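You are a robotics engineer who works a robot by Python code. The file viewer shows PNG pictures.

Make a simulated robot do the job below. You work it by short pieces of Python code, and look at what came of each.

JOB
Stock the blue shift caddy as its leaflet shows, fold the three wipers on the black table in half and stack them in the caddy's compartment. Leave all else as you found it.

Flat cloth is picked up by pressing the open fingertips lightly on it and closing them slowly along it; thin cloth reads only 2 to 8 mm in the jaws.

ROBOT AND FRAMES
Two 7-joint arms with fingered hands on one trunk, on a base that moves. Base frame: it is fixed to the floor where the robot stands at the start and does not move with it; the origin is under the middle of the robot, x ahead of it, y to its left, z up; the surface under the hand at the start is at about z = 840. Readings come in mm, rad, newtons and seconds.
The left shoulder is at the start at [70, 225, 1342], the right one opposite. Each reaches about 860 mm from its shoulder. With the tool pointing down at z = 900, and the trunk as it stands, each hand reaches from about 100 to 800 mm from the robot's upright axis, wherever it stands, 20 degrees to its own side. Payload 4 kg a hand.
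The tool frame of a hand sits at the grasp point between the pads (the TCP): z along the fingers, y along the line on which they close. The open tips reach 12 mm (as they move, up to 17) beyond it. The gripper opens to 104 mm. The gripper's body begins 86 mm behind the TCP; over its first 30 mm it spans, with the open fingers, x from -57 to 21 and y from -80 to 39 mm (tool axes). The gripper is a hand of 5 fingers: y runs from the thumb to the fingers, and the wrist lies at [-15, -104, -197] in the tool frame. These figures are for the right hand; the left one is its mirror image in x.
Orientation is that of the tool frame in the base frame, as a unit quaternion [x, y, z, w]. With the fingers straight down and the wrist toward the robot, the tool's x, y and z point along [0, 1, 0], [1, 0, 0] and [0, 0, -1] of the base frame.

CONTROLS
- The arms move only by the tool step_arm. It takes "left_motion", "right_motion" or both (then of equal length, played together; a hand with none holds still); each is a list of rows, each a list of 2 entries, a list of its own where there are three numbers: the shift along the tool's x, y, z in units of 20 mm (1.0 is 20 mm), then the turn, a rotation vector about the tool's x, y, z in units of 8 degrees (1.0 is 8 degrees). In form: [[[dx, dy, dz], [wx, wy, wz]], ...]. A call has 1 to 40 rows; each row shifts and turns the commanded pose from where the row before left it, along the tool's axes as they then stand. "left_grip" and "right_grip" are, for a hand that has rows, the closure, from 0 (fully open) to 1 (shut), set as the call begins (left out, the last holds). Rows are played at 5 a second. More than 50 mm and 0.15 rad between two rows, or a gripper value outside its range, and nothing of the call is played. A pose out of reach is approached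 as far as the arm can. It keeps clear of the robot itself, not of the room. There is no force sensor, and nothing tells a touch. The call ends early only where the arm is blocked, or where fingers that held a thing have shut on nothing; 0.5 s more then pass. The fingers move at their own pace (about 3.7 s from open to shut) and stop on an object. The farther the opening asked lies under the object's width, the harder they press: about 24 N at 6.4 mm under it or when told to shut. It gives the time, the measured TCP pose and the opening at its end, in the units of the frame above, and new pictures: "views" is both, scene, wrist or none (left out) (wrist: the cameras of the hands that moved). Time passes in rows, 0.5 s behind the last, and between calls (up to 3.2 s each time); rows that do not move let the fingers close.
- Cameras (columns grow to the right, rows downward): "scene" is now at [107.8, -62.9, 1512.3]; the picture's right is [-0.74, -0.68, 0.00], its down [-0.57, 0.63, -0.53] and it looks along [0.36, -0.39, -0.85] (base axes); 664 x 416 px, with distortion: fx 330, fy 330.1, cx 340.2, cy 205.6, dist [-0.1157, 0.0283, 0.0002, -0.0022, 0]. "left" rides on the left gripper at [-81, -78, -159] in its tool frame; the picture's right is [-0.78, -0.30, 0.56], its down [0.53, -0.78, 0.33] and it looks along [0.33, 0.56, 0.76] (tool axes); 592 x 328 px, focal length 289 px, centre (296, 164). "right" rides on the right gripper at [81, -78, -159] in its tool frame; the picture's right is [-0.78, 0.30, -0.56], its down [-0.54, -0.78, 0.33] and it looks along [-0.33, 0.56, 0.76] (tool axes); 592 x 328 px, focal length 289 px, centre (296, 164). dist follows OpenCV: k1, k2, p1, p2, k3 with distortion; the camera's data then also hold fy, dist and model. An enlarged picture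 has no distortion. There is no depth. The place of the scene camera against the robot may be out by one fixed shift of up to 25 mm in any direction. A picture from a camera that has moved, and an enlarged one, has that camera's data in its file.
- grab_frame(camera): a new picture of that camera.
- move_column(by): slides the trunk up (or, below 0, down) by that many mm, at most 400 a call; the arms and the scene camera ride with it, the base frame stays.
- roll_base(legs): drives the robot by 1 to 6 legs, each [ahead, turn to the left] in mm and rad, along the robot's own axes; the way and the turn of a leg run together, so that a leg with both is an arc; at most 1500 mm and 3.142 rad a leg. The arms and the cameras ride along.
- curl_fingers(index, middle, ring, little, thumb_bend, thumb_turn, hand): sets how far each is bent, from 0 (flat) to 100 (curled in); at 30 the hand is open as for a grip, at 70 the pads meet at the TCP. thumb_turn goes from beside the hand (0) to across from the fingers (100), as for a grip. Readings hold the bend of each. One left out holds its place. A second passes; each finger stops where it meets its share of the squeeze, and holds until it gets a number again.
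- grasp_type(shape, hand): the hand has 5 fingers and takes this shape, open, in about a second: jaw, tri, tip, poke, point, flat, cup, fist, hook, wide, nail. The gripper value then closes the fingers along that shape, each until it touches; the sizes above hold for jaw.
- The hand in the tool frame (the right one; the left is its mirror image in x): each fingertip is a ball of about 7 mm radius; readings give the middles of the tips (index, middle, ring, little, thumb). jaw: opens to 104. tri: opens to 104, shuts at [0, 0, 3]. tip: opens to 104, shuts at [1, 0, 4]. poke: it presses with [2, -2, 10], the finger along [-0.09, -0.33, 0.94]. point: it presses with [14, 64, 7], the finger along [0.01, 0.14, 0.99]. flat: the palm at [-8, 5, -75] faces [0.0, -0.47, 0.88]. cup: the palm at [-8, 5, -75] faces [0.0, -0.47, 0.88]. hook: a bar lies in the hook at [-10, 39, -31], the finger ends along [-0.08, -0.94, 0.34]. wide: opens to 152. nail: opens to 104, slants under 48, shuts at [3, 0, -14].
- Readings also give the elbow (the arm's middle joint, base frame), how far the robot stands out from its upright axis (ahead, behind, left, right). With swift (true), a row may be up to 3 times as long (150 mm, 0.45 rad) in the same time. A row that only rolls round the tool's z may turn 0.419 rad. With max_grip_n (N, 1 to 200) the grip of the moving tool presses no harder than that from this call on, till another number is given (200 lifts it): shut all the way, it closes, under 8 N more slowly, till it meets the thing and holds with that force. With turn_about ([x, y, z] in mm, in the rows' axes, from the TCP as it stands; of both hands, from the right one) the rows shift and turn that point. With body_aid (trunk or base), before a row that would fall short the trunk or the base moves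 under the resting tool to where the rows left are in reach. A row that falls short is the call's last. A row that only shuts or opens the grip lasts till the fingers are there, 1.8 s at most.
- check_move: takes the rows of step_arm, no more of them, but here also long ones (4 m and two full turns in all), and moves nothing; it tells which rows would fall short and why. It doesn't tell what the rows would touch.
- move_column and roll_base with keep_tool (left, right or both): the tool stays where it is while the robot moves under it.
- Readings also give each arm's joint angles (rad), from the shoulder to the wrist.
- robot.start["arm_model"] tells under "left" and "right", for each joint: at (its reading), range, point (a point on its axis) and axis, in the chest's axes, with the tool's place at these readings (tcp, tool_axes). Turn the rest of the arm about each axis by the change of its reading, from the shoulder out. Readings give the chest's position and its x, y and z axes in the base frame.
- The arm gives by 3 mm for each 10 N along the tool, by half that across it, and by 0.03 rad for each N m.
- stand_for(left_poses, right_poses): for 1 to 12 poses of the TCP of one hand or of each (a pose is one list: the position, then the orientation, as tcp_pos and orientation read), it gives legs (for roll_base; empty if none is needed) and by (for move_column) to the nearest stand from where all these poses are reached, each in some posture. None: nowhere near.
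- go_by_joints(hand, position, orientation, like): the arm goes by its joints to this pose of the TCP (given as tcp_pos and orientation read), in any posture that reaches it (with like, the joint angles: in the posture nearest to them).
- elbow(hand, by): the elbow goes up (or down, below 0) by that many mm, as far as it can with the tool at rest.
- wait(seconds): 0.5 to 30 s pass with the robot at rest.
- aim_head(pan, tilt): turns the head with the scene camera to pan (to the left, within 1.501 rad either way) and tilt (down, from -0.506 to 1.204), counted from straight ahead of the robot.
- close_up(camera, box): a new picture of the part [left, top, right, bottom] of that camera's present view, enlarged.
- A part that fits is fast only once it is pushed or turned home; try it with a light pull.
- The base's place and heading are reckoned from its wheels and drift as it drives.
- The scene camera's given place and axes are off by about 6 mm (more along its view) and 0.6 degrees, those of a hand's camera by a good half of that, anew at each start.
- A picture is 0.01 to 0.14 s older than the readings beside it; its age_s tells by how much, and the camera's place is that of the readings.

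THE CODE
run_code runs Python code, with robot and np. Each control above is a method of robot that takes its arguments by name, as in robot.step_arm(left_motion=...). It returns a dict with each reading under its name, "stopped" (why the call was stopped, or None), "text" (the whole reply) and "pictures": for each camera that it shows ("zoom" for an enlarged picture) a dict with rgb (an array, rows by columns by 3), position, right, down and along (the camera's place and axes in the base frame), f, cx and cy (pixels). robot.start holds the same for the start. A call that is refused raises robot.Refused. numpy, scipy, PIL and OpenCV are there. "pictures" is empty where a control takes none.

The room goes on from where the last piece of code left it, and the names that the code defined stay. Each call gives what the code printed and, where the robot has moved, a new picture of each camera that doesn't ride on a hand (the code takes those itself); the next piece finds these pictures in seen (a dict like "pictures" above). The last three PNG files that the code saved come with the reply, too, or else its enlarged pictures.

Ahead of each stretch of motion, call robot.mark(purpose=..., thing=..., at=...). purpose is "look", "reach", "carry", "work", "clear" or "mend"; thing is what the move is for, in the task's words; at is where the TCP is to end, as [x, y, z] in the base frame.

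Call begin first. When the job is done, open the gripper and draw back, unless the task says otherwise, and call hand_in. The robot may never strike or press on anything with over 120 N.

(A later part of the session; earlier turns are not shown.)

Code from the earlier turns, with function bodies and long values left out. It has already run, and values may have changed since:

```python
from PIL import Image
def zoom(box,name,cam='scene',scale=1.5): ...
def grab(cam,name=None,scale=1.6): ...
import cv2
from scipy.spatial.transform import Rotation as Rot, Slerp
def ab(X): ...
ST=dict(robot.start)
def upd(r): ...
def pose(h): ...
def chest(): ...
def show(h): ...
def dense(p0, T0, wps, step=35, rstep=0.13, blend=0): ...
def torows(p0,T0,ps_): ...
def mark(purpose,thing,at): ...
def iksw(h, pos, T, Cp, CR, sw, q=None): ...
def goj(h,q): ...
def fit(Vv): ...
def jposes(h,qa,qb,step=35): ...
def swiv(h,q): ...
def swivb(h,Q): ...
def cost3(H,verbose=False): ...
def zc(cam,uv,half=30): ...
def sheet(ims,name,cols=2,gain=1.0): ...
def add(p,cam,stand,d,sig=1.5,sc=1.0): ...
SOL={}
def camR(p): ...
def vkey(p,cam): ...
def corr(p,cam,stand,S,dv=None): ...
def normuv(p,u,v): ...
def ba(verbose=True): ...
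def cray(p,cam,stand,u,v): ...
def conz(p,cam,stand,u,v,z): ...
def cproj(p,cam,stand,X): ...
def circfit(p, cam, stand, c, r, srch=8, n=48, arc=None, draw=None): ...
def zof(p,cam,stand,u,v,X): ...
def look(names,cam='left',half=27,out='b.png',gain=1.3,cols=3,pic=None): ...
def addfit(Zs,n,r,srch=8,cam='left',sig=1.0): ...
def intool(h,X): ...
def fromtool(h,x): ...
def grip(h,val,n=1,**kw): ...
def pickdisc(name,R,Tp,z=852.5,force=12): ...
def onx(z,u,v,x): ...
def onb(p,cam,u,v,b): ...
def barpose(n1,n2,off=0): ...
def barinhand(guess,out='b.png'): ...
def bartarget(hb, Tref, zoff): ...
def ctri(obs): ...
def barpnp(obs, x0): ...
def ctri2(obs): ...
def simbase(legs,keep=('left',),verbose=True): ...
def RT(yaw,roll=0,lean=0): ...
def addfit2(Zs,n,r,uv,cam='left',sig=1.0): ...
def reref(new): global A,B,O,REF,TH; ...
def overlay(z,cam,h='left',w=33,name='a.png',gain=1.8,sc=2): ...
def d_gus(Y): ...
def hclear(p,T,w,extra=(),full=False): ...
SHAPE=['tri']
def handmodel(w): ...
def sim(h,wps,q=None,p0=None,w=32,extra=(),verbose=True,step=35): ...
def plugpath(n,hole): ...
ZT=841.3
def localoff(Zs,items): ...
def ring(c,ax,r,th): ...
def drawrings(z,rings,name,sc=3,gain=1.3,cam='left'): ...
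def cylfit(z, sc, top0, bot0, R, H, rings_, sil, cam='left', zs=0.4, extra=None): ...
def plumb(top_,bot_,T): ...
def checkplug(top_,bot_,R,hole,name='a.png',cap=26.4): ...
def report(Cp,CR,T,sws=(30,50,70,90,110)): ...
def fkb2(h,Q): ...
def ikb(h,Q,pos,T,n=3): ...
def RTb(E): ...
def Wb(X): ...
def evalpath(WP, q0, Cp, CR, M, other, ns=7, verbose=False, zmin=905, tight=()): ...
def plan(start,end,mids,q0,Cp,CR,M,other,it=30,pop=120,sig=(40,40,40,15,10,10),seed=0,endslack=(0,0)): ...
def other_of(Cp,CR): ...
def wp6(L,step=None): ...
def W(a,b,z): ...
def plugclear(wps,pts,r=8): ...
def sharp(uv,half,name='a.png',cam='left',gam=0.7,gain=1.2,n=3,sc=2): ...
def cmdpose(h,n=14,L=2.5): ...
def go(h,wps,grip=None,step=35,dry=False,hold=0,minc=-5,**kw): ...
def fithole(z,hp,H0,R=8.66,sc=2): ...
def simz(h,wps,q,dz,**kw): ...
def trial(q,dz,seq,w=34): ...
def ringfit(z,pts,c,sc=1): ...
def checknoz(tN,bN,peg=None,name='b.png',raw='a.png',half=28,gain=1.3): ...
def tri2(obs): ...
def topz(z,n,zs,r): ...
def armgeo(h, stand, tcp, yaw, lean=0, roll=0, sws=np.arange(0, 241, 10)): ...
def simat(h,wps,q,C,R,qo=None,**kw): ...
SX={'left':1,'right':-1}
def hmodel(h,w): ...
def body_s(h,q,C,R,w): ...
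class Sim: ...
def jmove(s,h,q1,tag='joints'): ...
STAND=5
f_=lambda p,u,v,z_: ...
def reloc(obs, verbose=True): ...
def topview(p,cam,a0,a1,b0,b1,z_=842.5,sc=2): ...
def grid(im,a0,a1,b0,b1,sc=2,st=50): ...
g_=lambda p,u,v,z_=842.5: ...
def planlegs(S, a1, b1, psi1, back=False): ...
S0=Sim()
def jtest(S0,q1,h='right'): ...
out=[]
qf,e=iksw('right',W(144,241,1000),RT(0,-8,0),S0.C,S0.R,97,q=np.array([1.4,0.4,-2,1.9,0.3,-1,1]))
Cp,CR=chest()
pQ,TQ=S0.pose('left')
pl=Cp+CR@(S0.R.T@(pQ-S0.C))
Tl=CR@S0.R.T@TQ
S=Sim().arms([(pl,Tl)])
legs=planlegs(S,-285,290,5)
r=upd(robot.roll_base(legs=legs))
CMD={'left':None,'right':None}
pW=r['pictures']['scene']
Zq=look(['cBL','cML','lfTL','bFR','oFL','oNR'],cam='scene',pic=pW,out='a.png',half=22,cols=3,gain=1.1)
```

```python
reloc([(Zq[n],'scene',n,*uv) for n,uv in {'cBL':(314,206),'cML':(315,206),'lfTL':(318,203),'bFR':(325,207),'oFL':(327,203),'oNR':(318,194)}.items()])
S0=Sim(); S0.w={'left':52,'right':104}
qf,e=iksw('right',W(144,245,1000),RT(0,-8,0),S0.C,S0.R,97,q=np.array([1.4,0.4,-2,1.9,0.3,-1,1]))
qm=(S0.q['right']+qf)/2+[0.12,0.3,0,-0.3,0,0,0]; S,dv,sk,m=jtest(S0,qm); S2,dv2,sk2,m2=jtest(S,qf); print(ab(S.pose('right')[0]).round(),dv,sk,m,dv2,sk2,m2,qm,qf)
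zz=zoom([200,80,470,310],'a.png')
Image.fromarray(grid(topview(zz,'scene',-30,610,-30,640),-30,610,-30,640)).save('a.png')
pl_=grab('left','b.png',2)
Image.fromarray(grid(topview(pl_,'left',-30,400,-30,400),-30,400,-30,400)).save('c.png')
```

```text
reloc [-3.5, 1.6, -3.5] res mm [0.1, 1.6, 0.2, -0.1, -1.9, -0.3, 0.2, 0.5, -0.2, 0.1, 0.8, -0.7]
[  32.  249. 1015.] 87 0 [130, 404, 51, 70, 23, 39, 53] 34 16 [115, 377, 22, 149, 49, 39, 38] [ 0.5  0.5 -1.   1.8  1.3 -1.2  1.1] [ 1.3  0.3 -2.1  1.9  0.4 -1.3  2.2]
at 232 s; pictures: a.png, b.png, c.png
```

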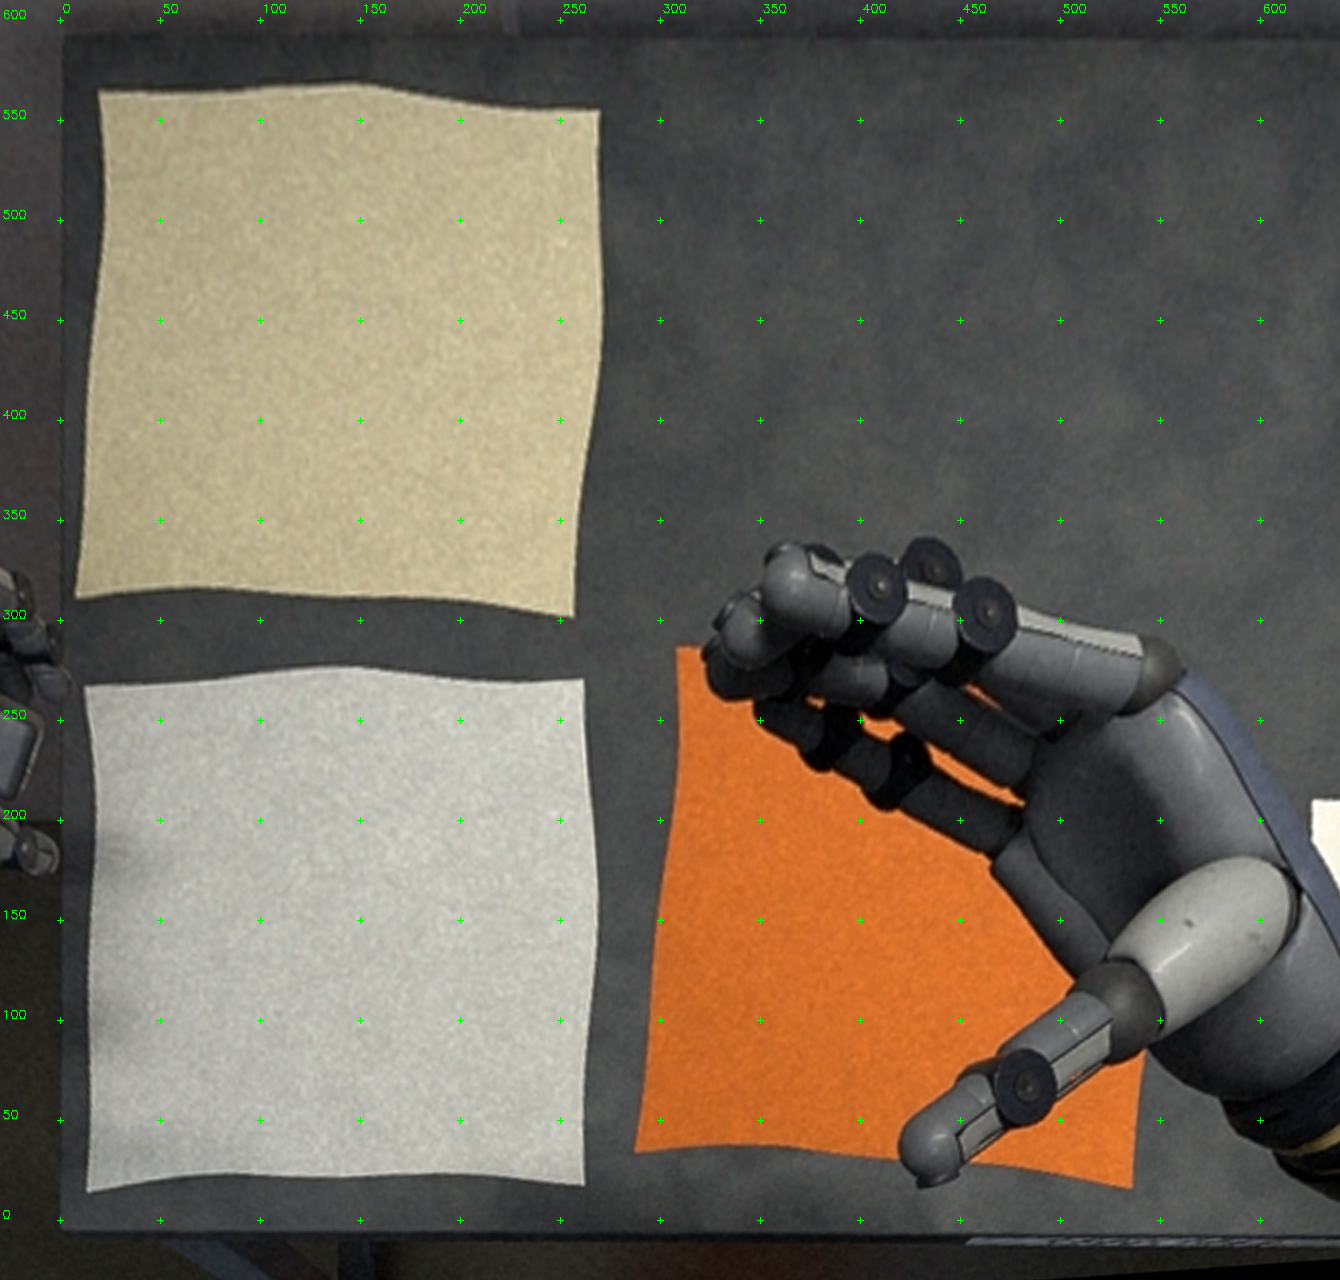

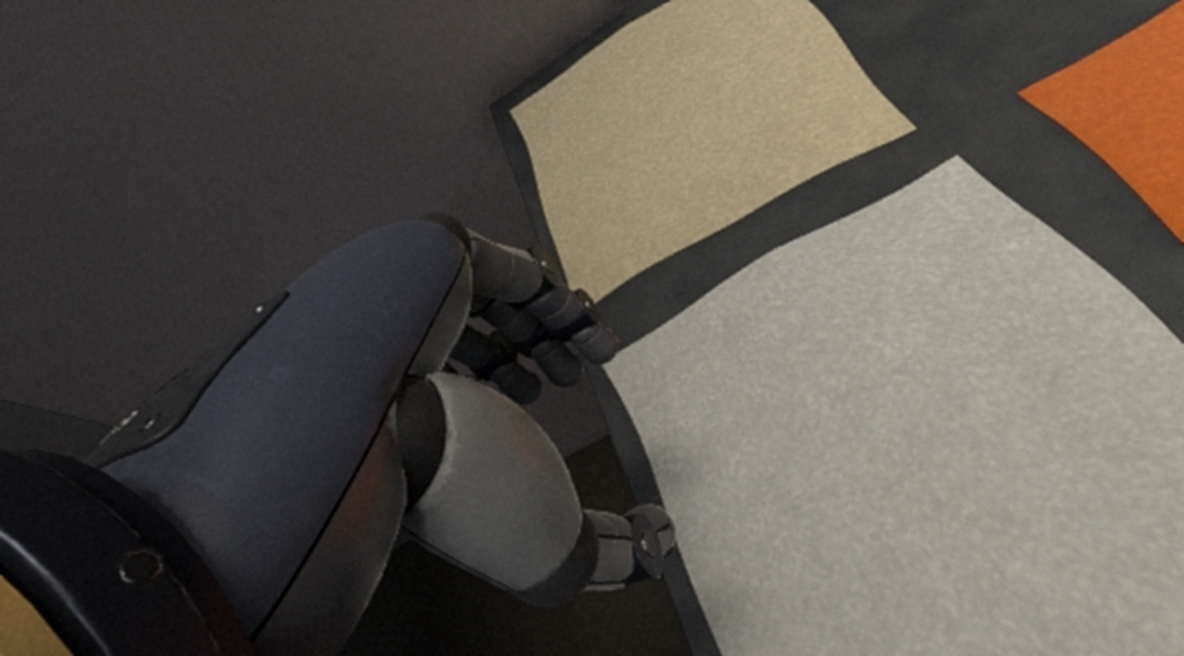

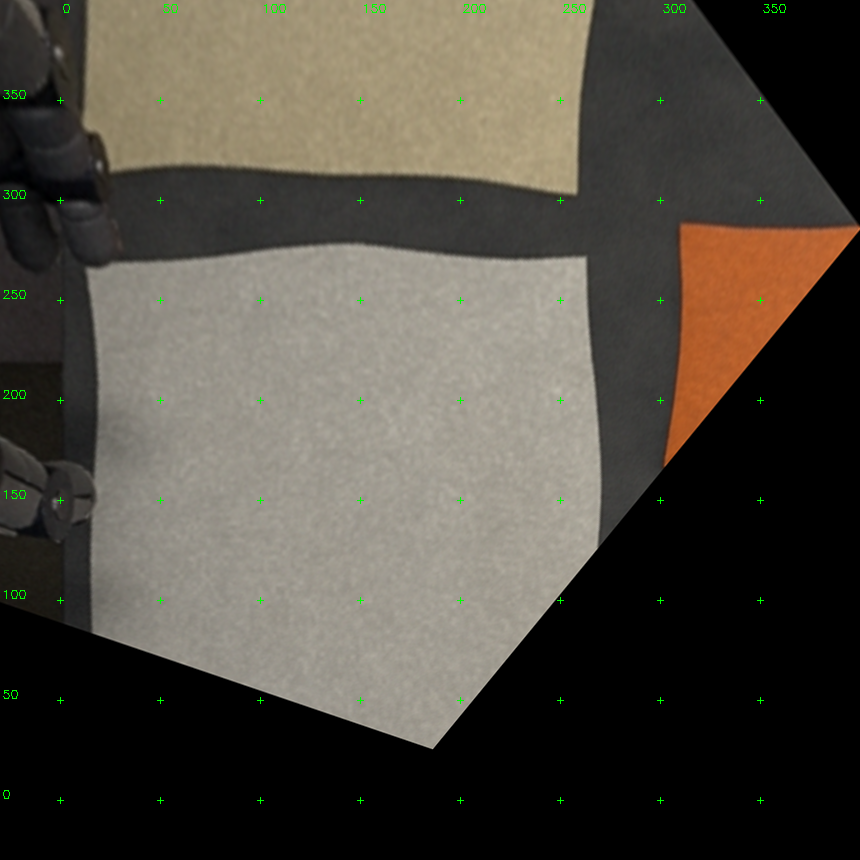

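```python
qf,e=iksw('right',W(144,285,990),RT(0,-8,0),S0.C,S0.R,102,q=qf)
qm=(S0.q['right']+qf)/2+[0.12,0.3,0,-0.3,0,0,0]; S,dv,sk,m=jtest(S0,qm); S2,dv2,sk2,m2=jtest(S,qf); print(ab(S.pose('right')[0]).round(),dv,sk,m,dv2,sk2,m2,np.round(qm,2).tolist(),np.round(qf,2).tolist())
mark('reach','white wiper',W(144,241,853))
r=goj('right',qm)
if np.abs(np.array(ST['right_joint angles'])-qm).max()<0.25 and not r['stopped']:
    r=goj('right',qf)
print(swiv('right',np.array(ST['right_joint angles'])))
pr=grab('right','b.png',2)
Image.fromarray(grid(topview(pr,'right',-30,400,-30,400),-30,400,-30,400)).save('c.png')
```

```text
[  31.  263. 1007.] 93 0 [129, 391, 55, 71, 23, 38, 56] 31 16 [121, 377, 53, 146, 41, 38, 44] [0.47, 0.59, -1.07, 1.82, 1.22, -1.14, 1.13] [1.29, 0.35, -2.16, 1.95, 0.33, -1.26, 2.22]
right abz [  30.7  262.3 1005.9] yaw 24.0 tilt 63.6 w 103.7 q [0.46, 0.58, -1.05, 1.82, 1.21, -1.15, 1.12] ((125, 'fore'), (386, 'upper'), array([ -53.,  668., 1185.])) chest z 1436.0
right abz [144.  283.9 990.3] yaw 0.2 tilt 8.1 w 103.7 q [1.23, 0.39, -2.07, 1.95, 0.3, -1.29, 2.13] ((158, 'upper'), (400, 'fing'), array([  98.,  599., 1321.])) chest z 1435.1
97
at 237 s; pictures: scene, b.png, c.png
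```

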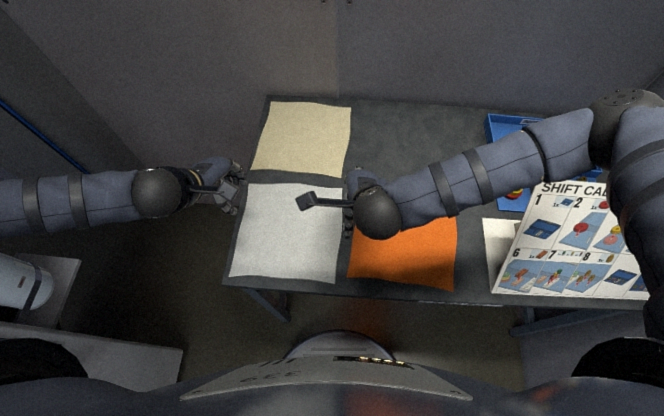

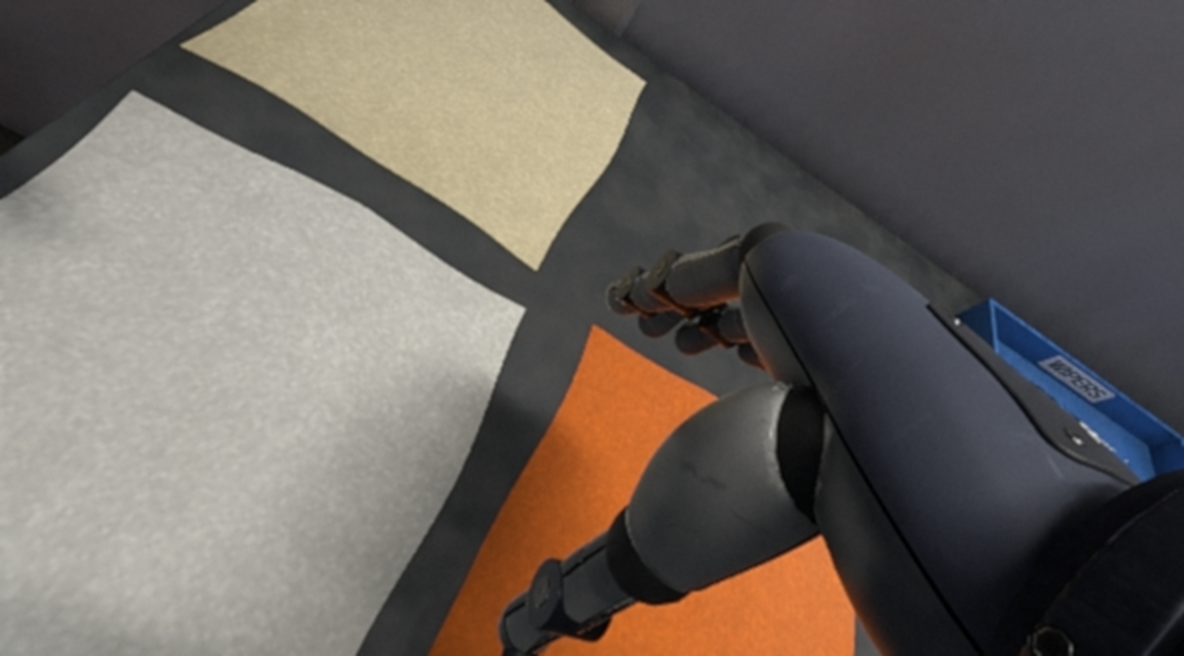

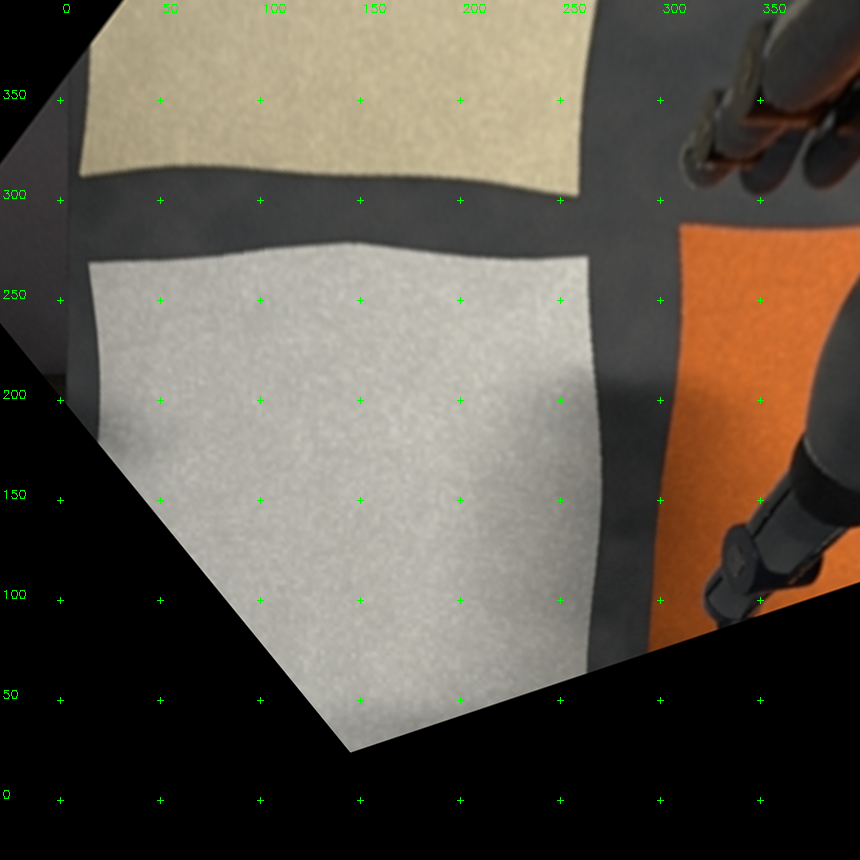

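```python
def go2(L,R,step=35,grip=None,hold=0,dry=False,minc=15,rstep=0.13,**kw):
    W_={'left':L,'right':R}; st={h:(CMD[h] if CMD.get(h) is not None else pose(h)) for h in SX}; ps_={h:[] for h in SX}; cur=dict(st)
    for k in range(len(L)):
        stp=L[k][2] if len(L[k])>2 else step
        m=max(len(dense(*cur[h],[W_[h][k][:2]],stp,rstep)) for h in SX)
        for h in SX:
            sl=Slerp([0,1],Rot.from_matrix([cur[h][1],W_[h][k][1]]))
            ps_[h]+=[(cur[h][0]+(W_[h][k][0]-cur[h][0])*i/m,sl(i/m).as_matrix()) for i in range(1,m+1)]; cur[h]=W_[h][k][:2]
    for h in SX: ps_[h]+=[ps_[h][-1]]*hold
    S=Sim(); S.v=False
    if grip is not None: S.w={h:104*(1-grip) for h in SX}
    S.arms(L,R); mm={h:np.min([x[i] for x in S.log],0) for i,h in enumerate(('left','right'))}; em=max(x[2] for x in S.log)
    print(len(ps_['left']),'rows; predicted',{h:(mm[h].round().astype(int).tolist(),swiv(h,S.q[h]),np.round(S.q[h],2).tolist()) for h in SX},'err %.0f'%em)
    a={h+'_motion':torows(*st[h],ps_[h]) for h in SX}
    if dry: print(robot.check_move(**a)['text'][:600]); return
    if min(mm['left'][:2].min(),mm['right'][:2].min())<minc or em>3: raise RuntimeError('too close')
    if grip is not None: a.update(left_grip=grip,right_grip=grip)
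    r=upd(robot.step_arm(**a,**kw))
    for h in SX:
        CMD[h]=None if r.get('stopped') else ps_[h][-1]; p,T=pose(h)
        print(h,ab(p).round(1).tolist(),'w',ST[h+'_gripper_width'],'sw',swiv(h,np.array(ST[h+'_joint angles'])),np.round(ST[h+'_joint angles'],2).tolist(),'meas-cmd',np.round(p-ps_[h][-1][0],1).tolist(),ST[h+'_fingertips'])
    return r
CMD={h:cmdpose(h,L=1.0) for h in SX}
PL,PRr=[144.5,45],[146,241]; OL,OR=[0.5,8,1],[0.5,-8,1]
L_=wp6([[*PL,900,*OL]],18)+wp6([[*PL,862,*OL]],13); R_=wp6([[*PRr,900,*OR],[*PRr,862,*OR]])
go2(L_,R_,grip=0.5,dry=True)
```

```text
cmd-meas [0.1, 0.52, 0.15] [0.38, 0.1, -0.52] res 0.39 14
cmd-meas [-0.08, -0.35, -0.07] [0.13, -0.39, -0.05] res 0.48 14
9 rows; predicted {'left': ([501, 387, 29, 208, 52, 30, 92], 103, [0.73, 0.86, -1.73, 1.62, -0.11, -0.62, 1.79]), 'right': ([130, 389, 29, 157, 44, 45, 43], 93, [0.97, 0.17, -2.13, 1.46, 0.14, -1.1, 2.21])} err 0
every row is in reach
left fingertips at the last pose, as now bent (base frame): [[618.0, 398.0, 860.0], [623.0, 414.0, 857.0], [630.0, 429.0, 859.0], [636.0, 445.0, 869.0], [556.0, 425.0, 859.0]]
right fingertips at the last pose, as now bent (base frame): [[580.0, 216.0, 860.0], [576.0, 200.0, 857.0], [570.0, 185.0, 859.0], [562.0, 168.0, 876.0], [468.0, 249.0, 859.0]]
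at 237 s; pictures: scene
```

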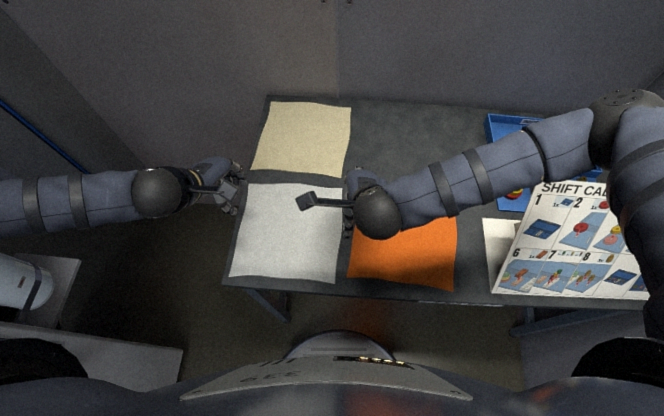

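```python
r=go2(L_,R_,grip=0.5)
CMD={h:cmdpose(h,n=20,L=2.0) for h in SX}
def both(name='a.png',gain=1.2):
    pl_,pr_=grab('left'),grab('right'); sheet([cv2.resize(p['rgb'],None,fx=1.6,fy=1.6,interpolation=cv2.INTER_CUBIC) for p in (pl_,pr_)],name,cols=2,gain=gain); return pl_,pr_
both()
for h in SX: print(h,[ab(fromtool(h,t)).round(1).tolist() for t in ST[h+'_fingertips']])
zz=zoom([150,130,450,320],'b.png',scale=2)
```

```text
9 rows; predicted {'left': ([501, 387, 29, 208, 52, 30, 92], 103, [0.73, 0.86, -1.73, 1.62, -0.11, -0.62, 1.79]), 'right': ([130, 389, 29, 157, 44, 45, 43], 93, [0.97, 0.17, -2.13, 1.46, 0.14, -1.1, 2.21])} err 0
left [144.8, 45.9, 861.8] w 51.5 sw 102 [0.72, 0.85, -1.72, 1.62, -0.12, -0.62, 1.8] meas-cmd [0.0, -0.9, -0.2] [[-6.0, 33.5, 3.6], [11.3, 33.0, 3.9], [27.0, 33.6, -0.6], [42.0, 35.7, -12.1], [-0.6, -34.3, 3.1]]
right [145.5, 242.1, 861.6] w 52.2 sw 85 [0.89, 0.21, -2.01, 1.46, 0.1, -1.12, 2.09] meas-cmd [-0.8, -0.9, -0.4] [[6.2, 33.0, 4.5], [-11.1, 33.2, 4.0], [-27.2, 34.6, 0.0], [-42.5, 36.8, -12.2], [-0.1, -33.4, 3.4]]
cmd-meas [0.18, 0.31, 0.24] [0.03, 0.18, -0.4] res 0.38 20
cmd-meas [-0.62, 0.16, 0.36] [-0.11, -0.22, 0.16] res 0.38 20
left [[178.5, 51.7, 859.8], [177.7, 34.6, 857.0], [178.0, 18.4, 859.2], [179.6, 1.9, 868.4], [110.6, 47.5, 858.1]]
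right [[178.5, 235.3, 858.2], [178.8, 252.5, 856.4], [180.3, 269.0, 858.2], [182.5, 285.8, 868.2], [112.1, 241.9, 858.0]]
at 240 s; pictures: scene, a.png, b.png
```

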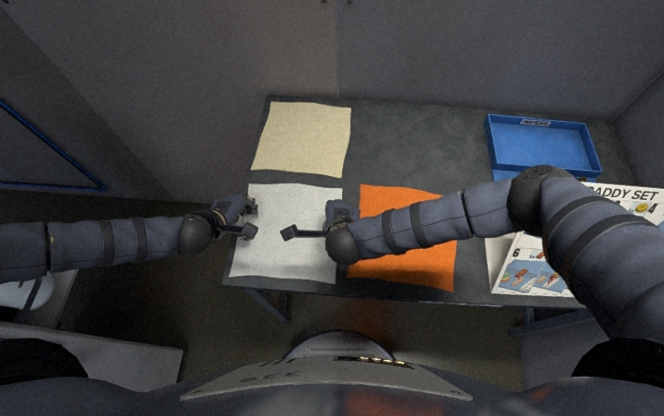

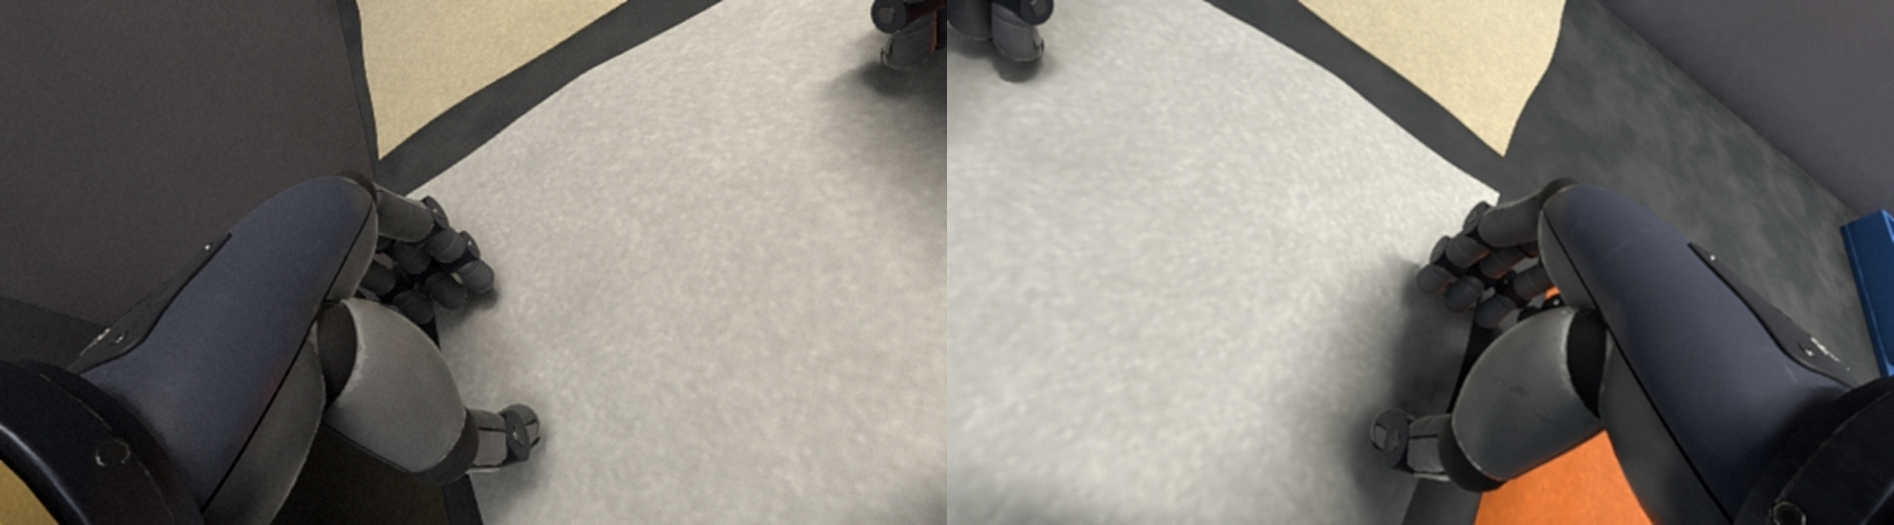

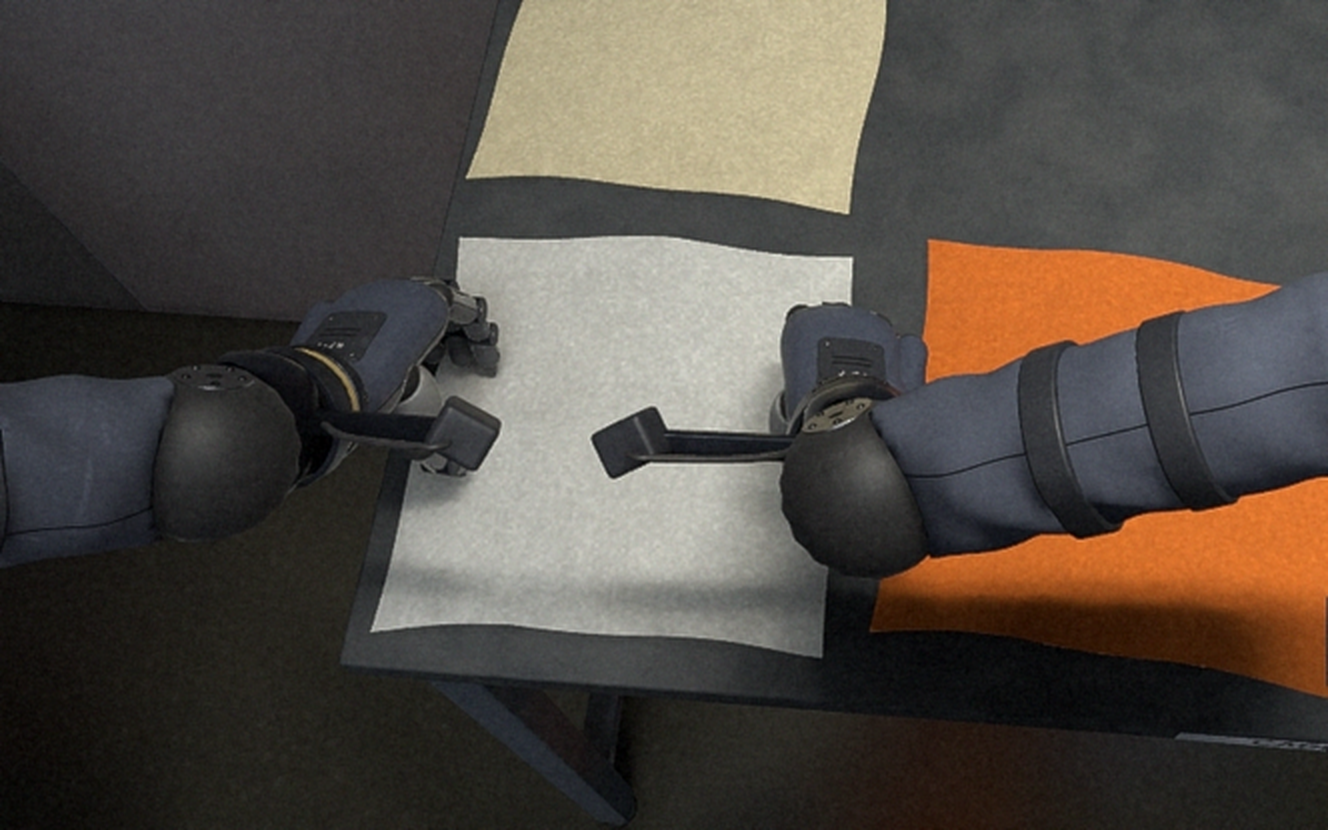

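```python
mark('work','white wiper',W(145,143,852))
L_=[(CMD['left'][0]*[1,1,0]+[0,0,851.5],CMD['left'][1],4)]; R_=[(CMD['right'][0]*[1,1,0]+[0,0,851.8],CMD['right'][1])]
r=go2(L_,R_)
for h in SX: print(h,[ab(fromtool(h,t)).round(1).tolist() for t in ST[h+'_fingertips']])
def handzoom(name='a.png',half=75,gam=0.8,gain=1.1,pt=(0,0,5)):
    ims=[]
    for h in SX:
        p=grab(h); z=zc(h,cproj(p,h,STAND,fromtool(h,pt))[0],half); ims.append(cv2.resize(np.clip((z['rgb']/255)**gam*255*gain,0,255).astype('uint8'),None,fx=1.6,fy=1.6,interpolation=cv2.INTER_CUBIC))
    sheet(ims,name,cols=2)
handzoom()
```

```text
3 rows; predicted {'left': ([500, 390, 29, 207, 85, 29, 110], 102, [0.71, 0.84, -1.72, 1.58, -0.14, -0.6, 1.81]), 'right': ([121, 390, 29, 148, 55, 45, 60], 85, [0.88, 0.2, -2.01, 1.42, 0.09, -1.1, 2.11])} err 0
left [145.5, 45.5, 853.0] w 51.5 sw 102 [0.7, 0.84, -1.7, 1.58, -0.15, -0.6, 1.82] meas-cmd [0.6, -0.2, 1.5] [[-6.0, 33.5, 3.6], [11.3, 33.0, 3.9], [27.0, 33.6, -0.6], [42.0, 35.7, -12.1], [-0.6, -34.3, 3.1]]
right [145.6, 242.2, 853.1] w 52.6 sw 85 [0.87, 0.2, -2.0, 1.42, 0.09, -1.1, 2.1] meas-cmd [0.6, -0.3, 1.3] [[6.2, 33.0, 4.5], [-11.5, 34.0, 3.0], [-27.2, 34.6, 0.0], [-42.5, 36.8, -12.2], [-0.1, -33.4, 3.4]]
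left [[179.2, 51.3, 851.1], [178.5, 34.3, 848.3], [178.7, 18.1, 850.5], [180.3, 1.5, 859.7], [111.3, 47.2, 849.2]]
right [[178.6, 235.4, 849.9], [179.7, 253.1, 849.0], [180.3, 269.1, 849.9], [182.4, 285.9, 859.9], [112.2, 242.0, 849.3]]
at 241 s; pictures: scene, a.png
```

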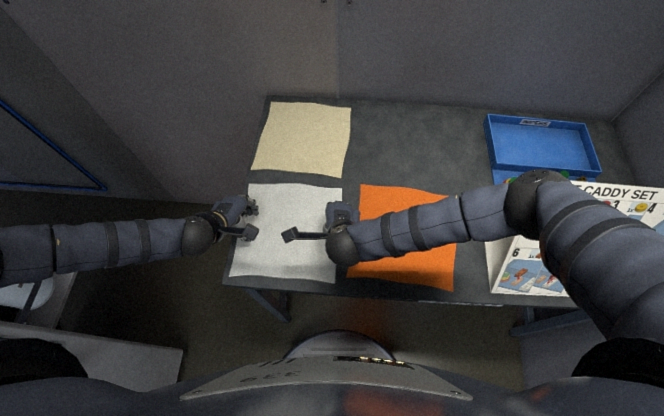

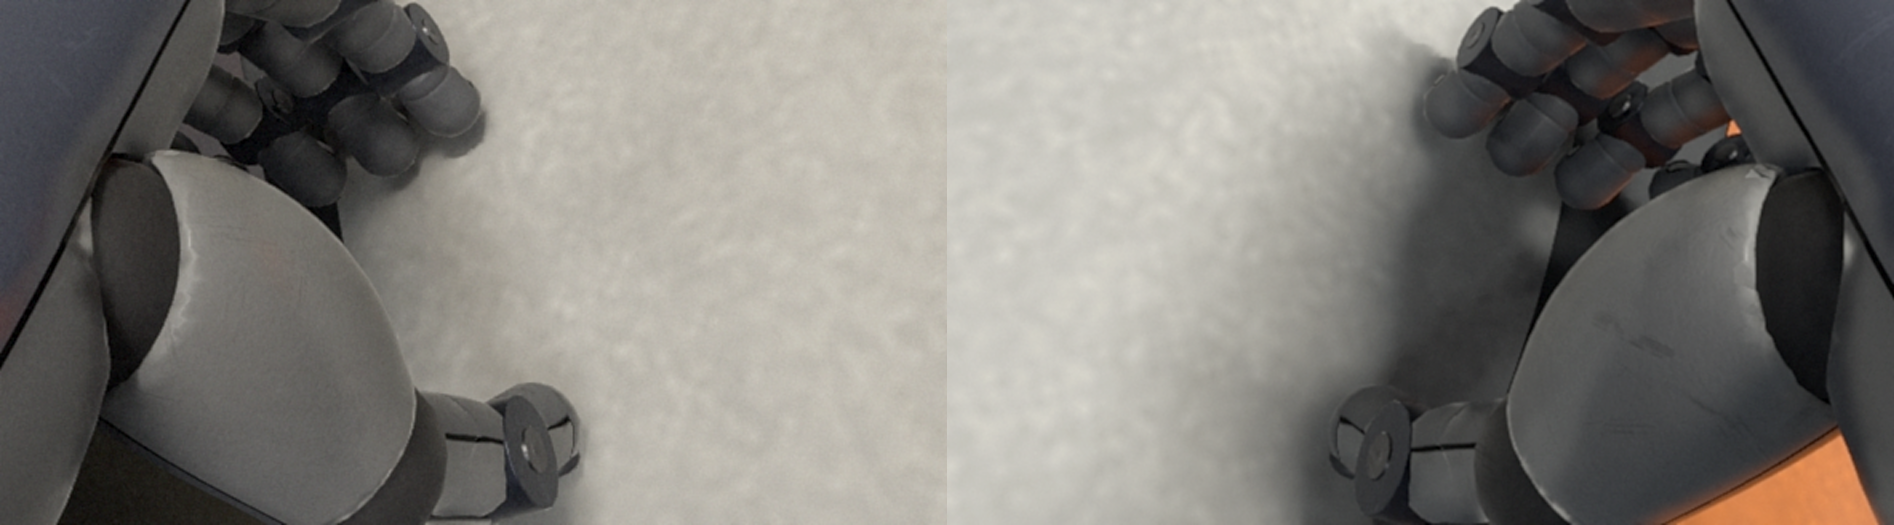

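```python
L_=[(CMD['left'][0]-[0,0,0.6],CMD['left'][1],4)]; R_=[(CMD['right'][0]-[0,0,0.6],CMD['right'][1])]
r=go2(L_,R_,grip=1-30/104,hold=3,max_grip_n=200)
handzoom()
zz=zoom([190,150,400,310],'b.png',scale=2)
Image.fromarray(grid(topview(zz,'scene',-20,330,-20,330,sc=3),-20,330,-20,330,sc=3)).save('c.png')
```

```text
4 rows; predicted {'left': ([500, 396, 29, 208, 86, 29, 111], 102, [0.7, 0.83, -1.71, 1.57, -0.14, -0.59, 1.81]), 'right': ([122, 395, 29, 148, 56, 45, 61], 85, [0.87, 0.2, -2.01, 1.42, 0.08, -1.09, 2.1])} err 0
STOPPED: stopped in row 1 (left hand): the held thing left the tool; the commanded pose is now the measured one
left [145.5, 46.0, 852.6] w 31.7 sw 102 [0.7, 0.84, -1.7, 1.58, -0.15, -0.61, 1.82] meas-cmd [0.4, -0.7, 1.7] [[-5.9, 21.8, 4.1], [11.9, 21.3, 2.7], [26.3, 21.9, 0.3], [42.9, 24.5, -12.5], [-0.7, -22.2, 2.7]]
right [147.4, 242.2, 852.9] w 24.5 sw 85 [0.87, 0.2, -2.0, 1.42, 0.08, -1.1, 2.1] meas-cmd [2.3, -0.9, 1.7] [[6.1, 9.3, 1.3], [-10.6, 22.3, 1.6], [-26.7, 19.6, 0.0], [-43.4, 21.8, -11.7], [0.9, 1.6, -4.3]]
at 242 s; pictures: scene, a.png, b.png, c.png
```

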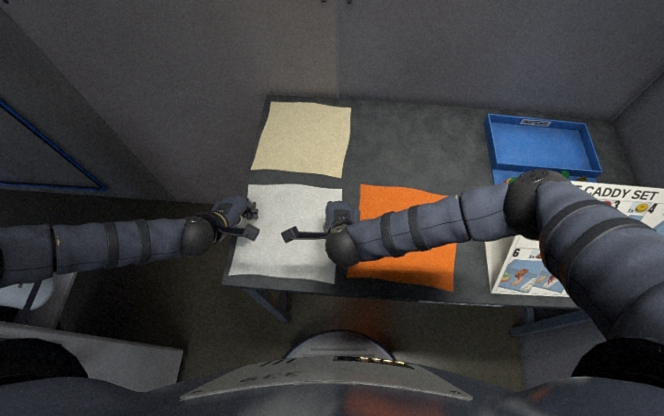

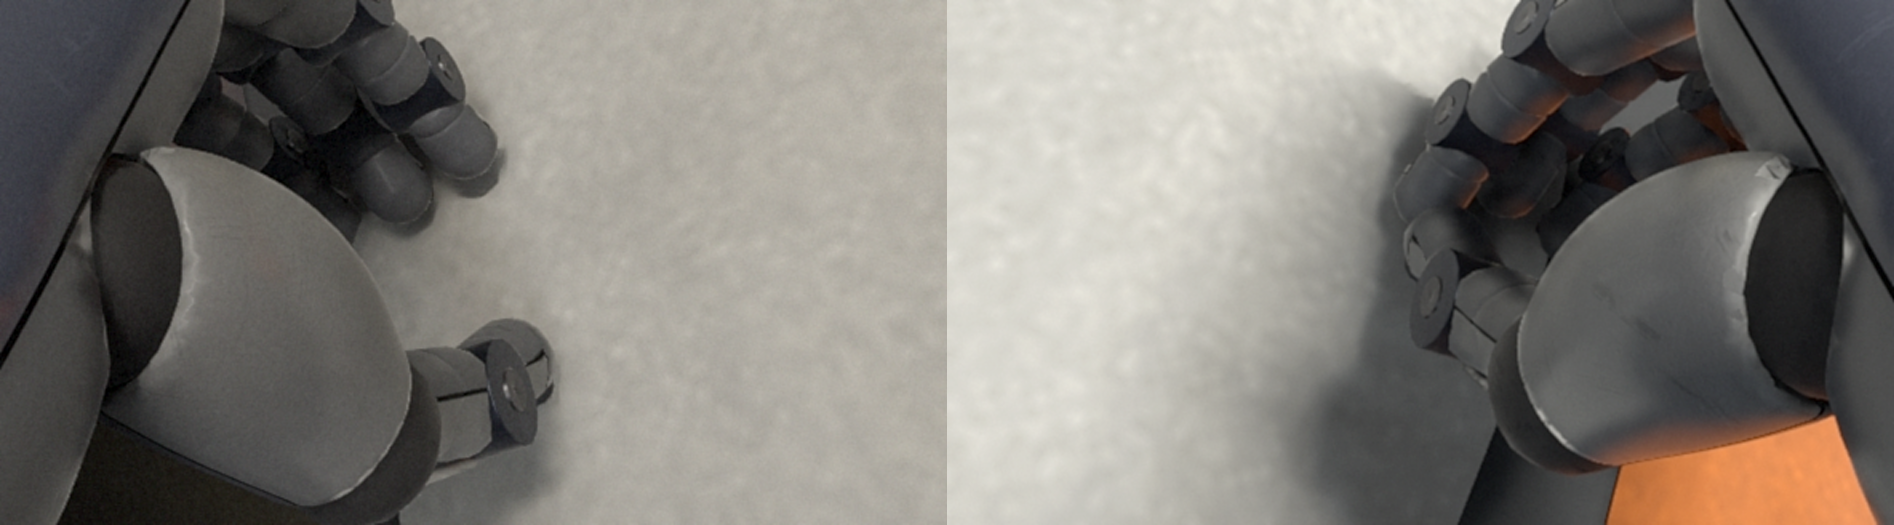

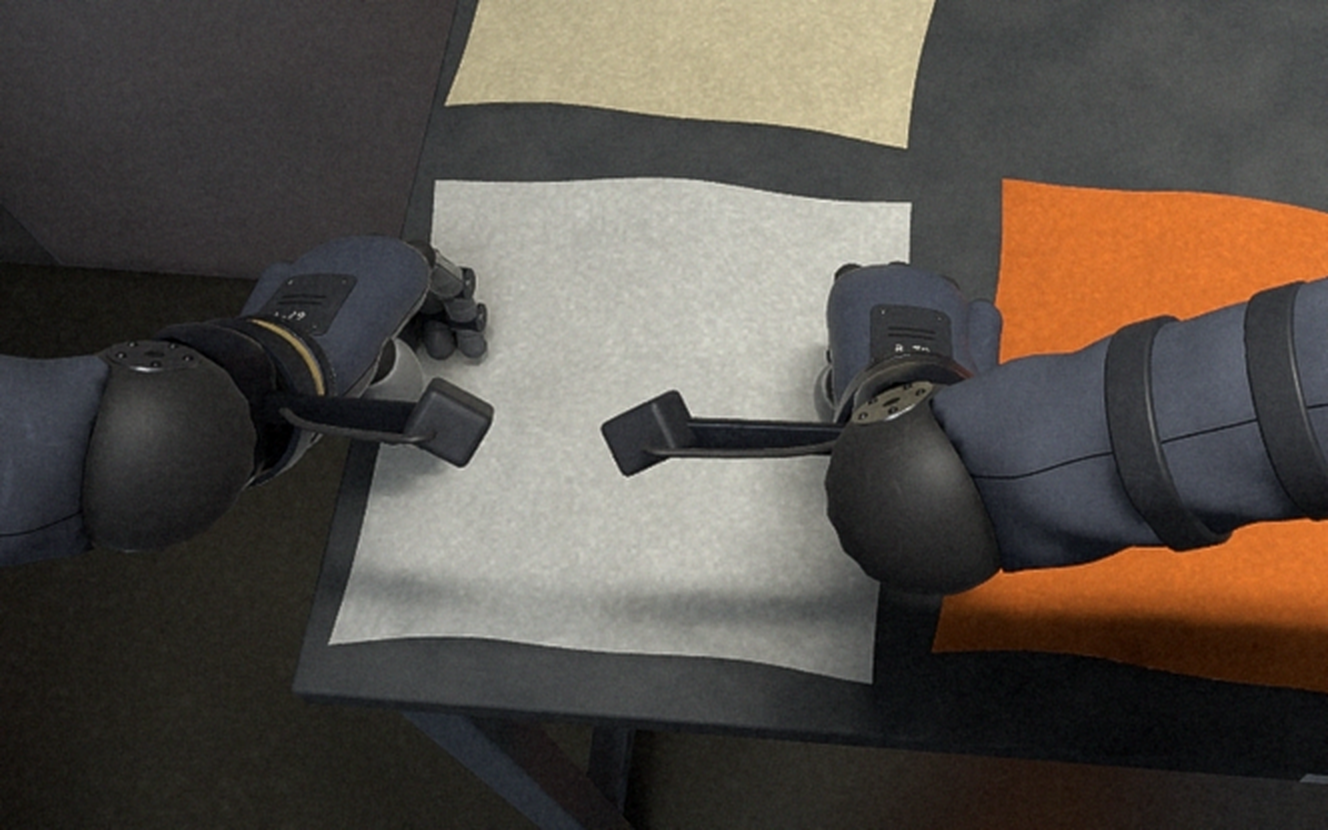

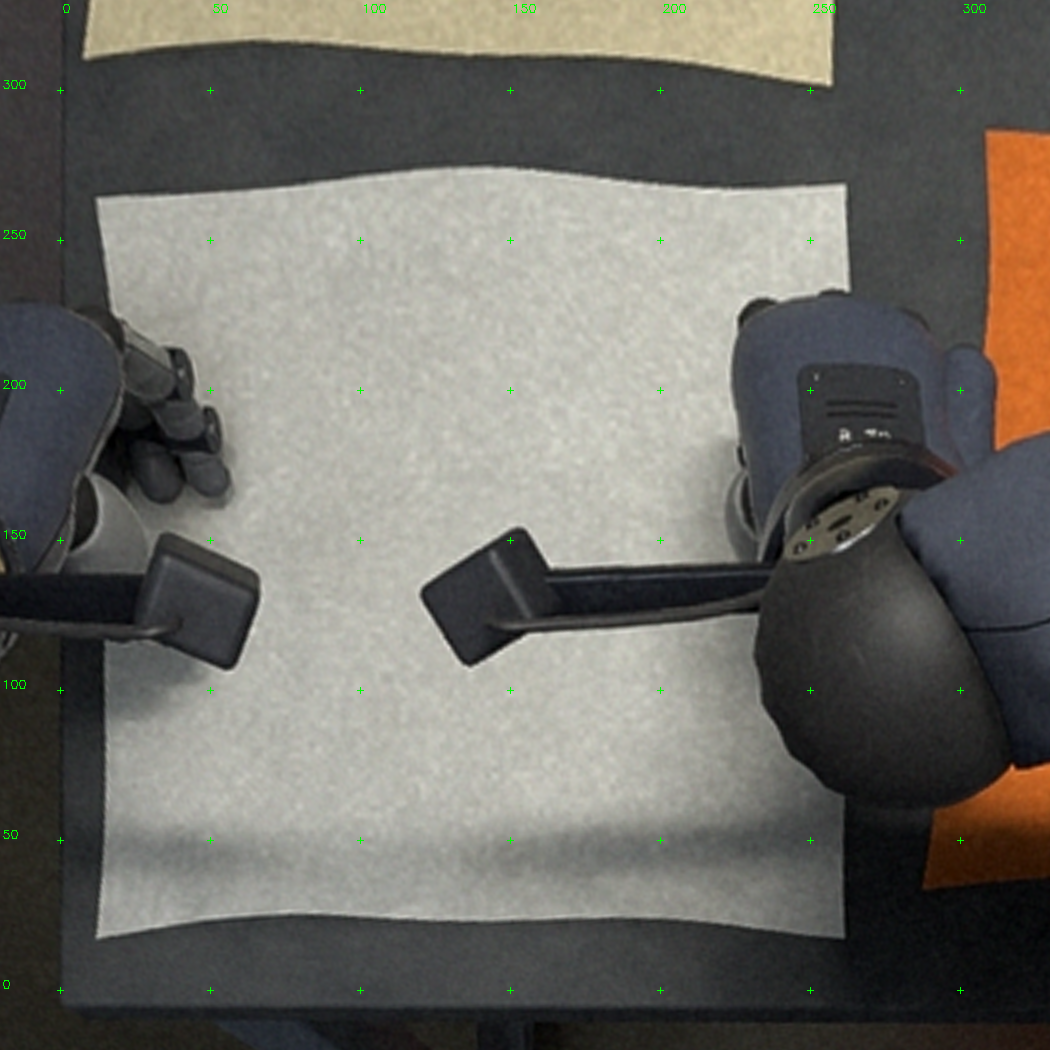

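```python
print(r['text'][:900])
ims=[]
for h in SX:
    p=grab(h)
    for X,half in ((fromtool(h,(0,0,8)),40),(fromtool('left' if h=='right' else 'right',(0,0,8)),45)):
        z=sharp(cproj(p,h,STAND,X)[0],half,name=None,cam=h); g=z['rgb'].astype(float); ims.append(cv2.resize(np.clip((g/255)**0.9*255*1.15,0,255).astype('uint8'),None,fx=1.5,fy=1.5,interpolation=cv2.INTER_CUBIC))
sheet(ims,'a.png',cols=2)
both('b.png',1.0);
```

```text
time_s: 242.3
left_tcp_pos: [589.3, 414.3, 852.6]
left_orientation: [0.81, 0.581, -0.051, 0.052]
left_gripper_width: 31.7
left_shape: jaw
left_bend: [58.0, 59.0, 59.0, 59.0, 57.0, 100.0]
left_fingertips: [[-5.9, 21.8, 4.1], [11.9, 21.3, 2.7], [26.3, 21.9, 0.3], [42.9, 24.5, -12.5], [-0.7, -22.2, 2.7]]
left_joint angles: [0.698, 0.836, -1.705, 1.583, -0.148, -0.606, 1.815]
left_elbow: [434.0, 709.0, 1253.0]
right_tcp_pos: [525.3, 228.9, 852.9]
right_orientation: [0.814, 0.577, 0.059, -0.032]
right_gripper_width: 24.5
right_shape: jaw
right_bend: [70.0, 59.0, 60.0, 60.0, 84.0, 100.0]
right_fingertips: [[6.1, 9.3, 1.3], [-10.6, 22.3, 1.6], [-26.7, 19.6, 0.0], [-43.4, 21.8, -11.7], [0.9, 1.6, -4.3]]
right_joint angles: [0.874, 0.201, -2.005, 1.422, 0.084, -1.1, 2.1]
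right_elbow: [333.0, -19.0, 1219.0]
left joints allow a turn about the tool's z of: [5.585, -3.316]
right joints allow a turn a
at 242 s; pictures: a.png, b.png
```

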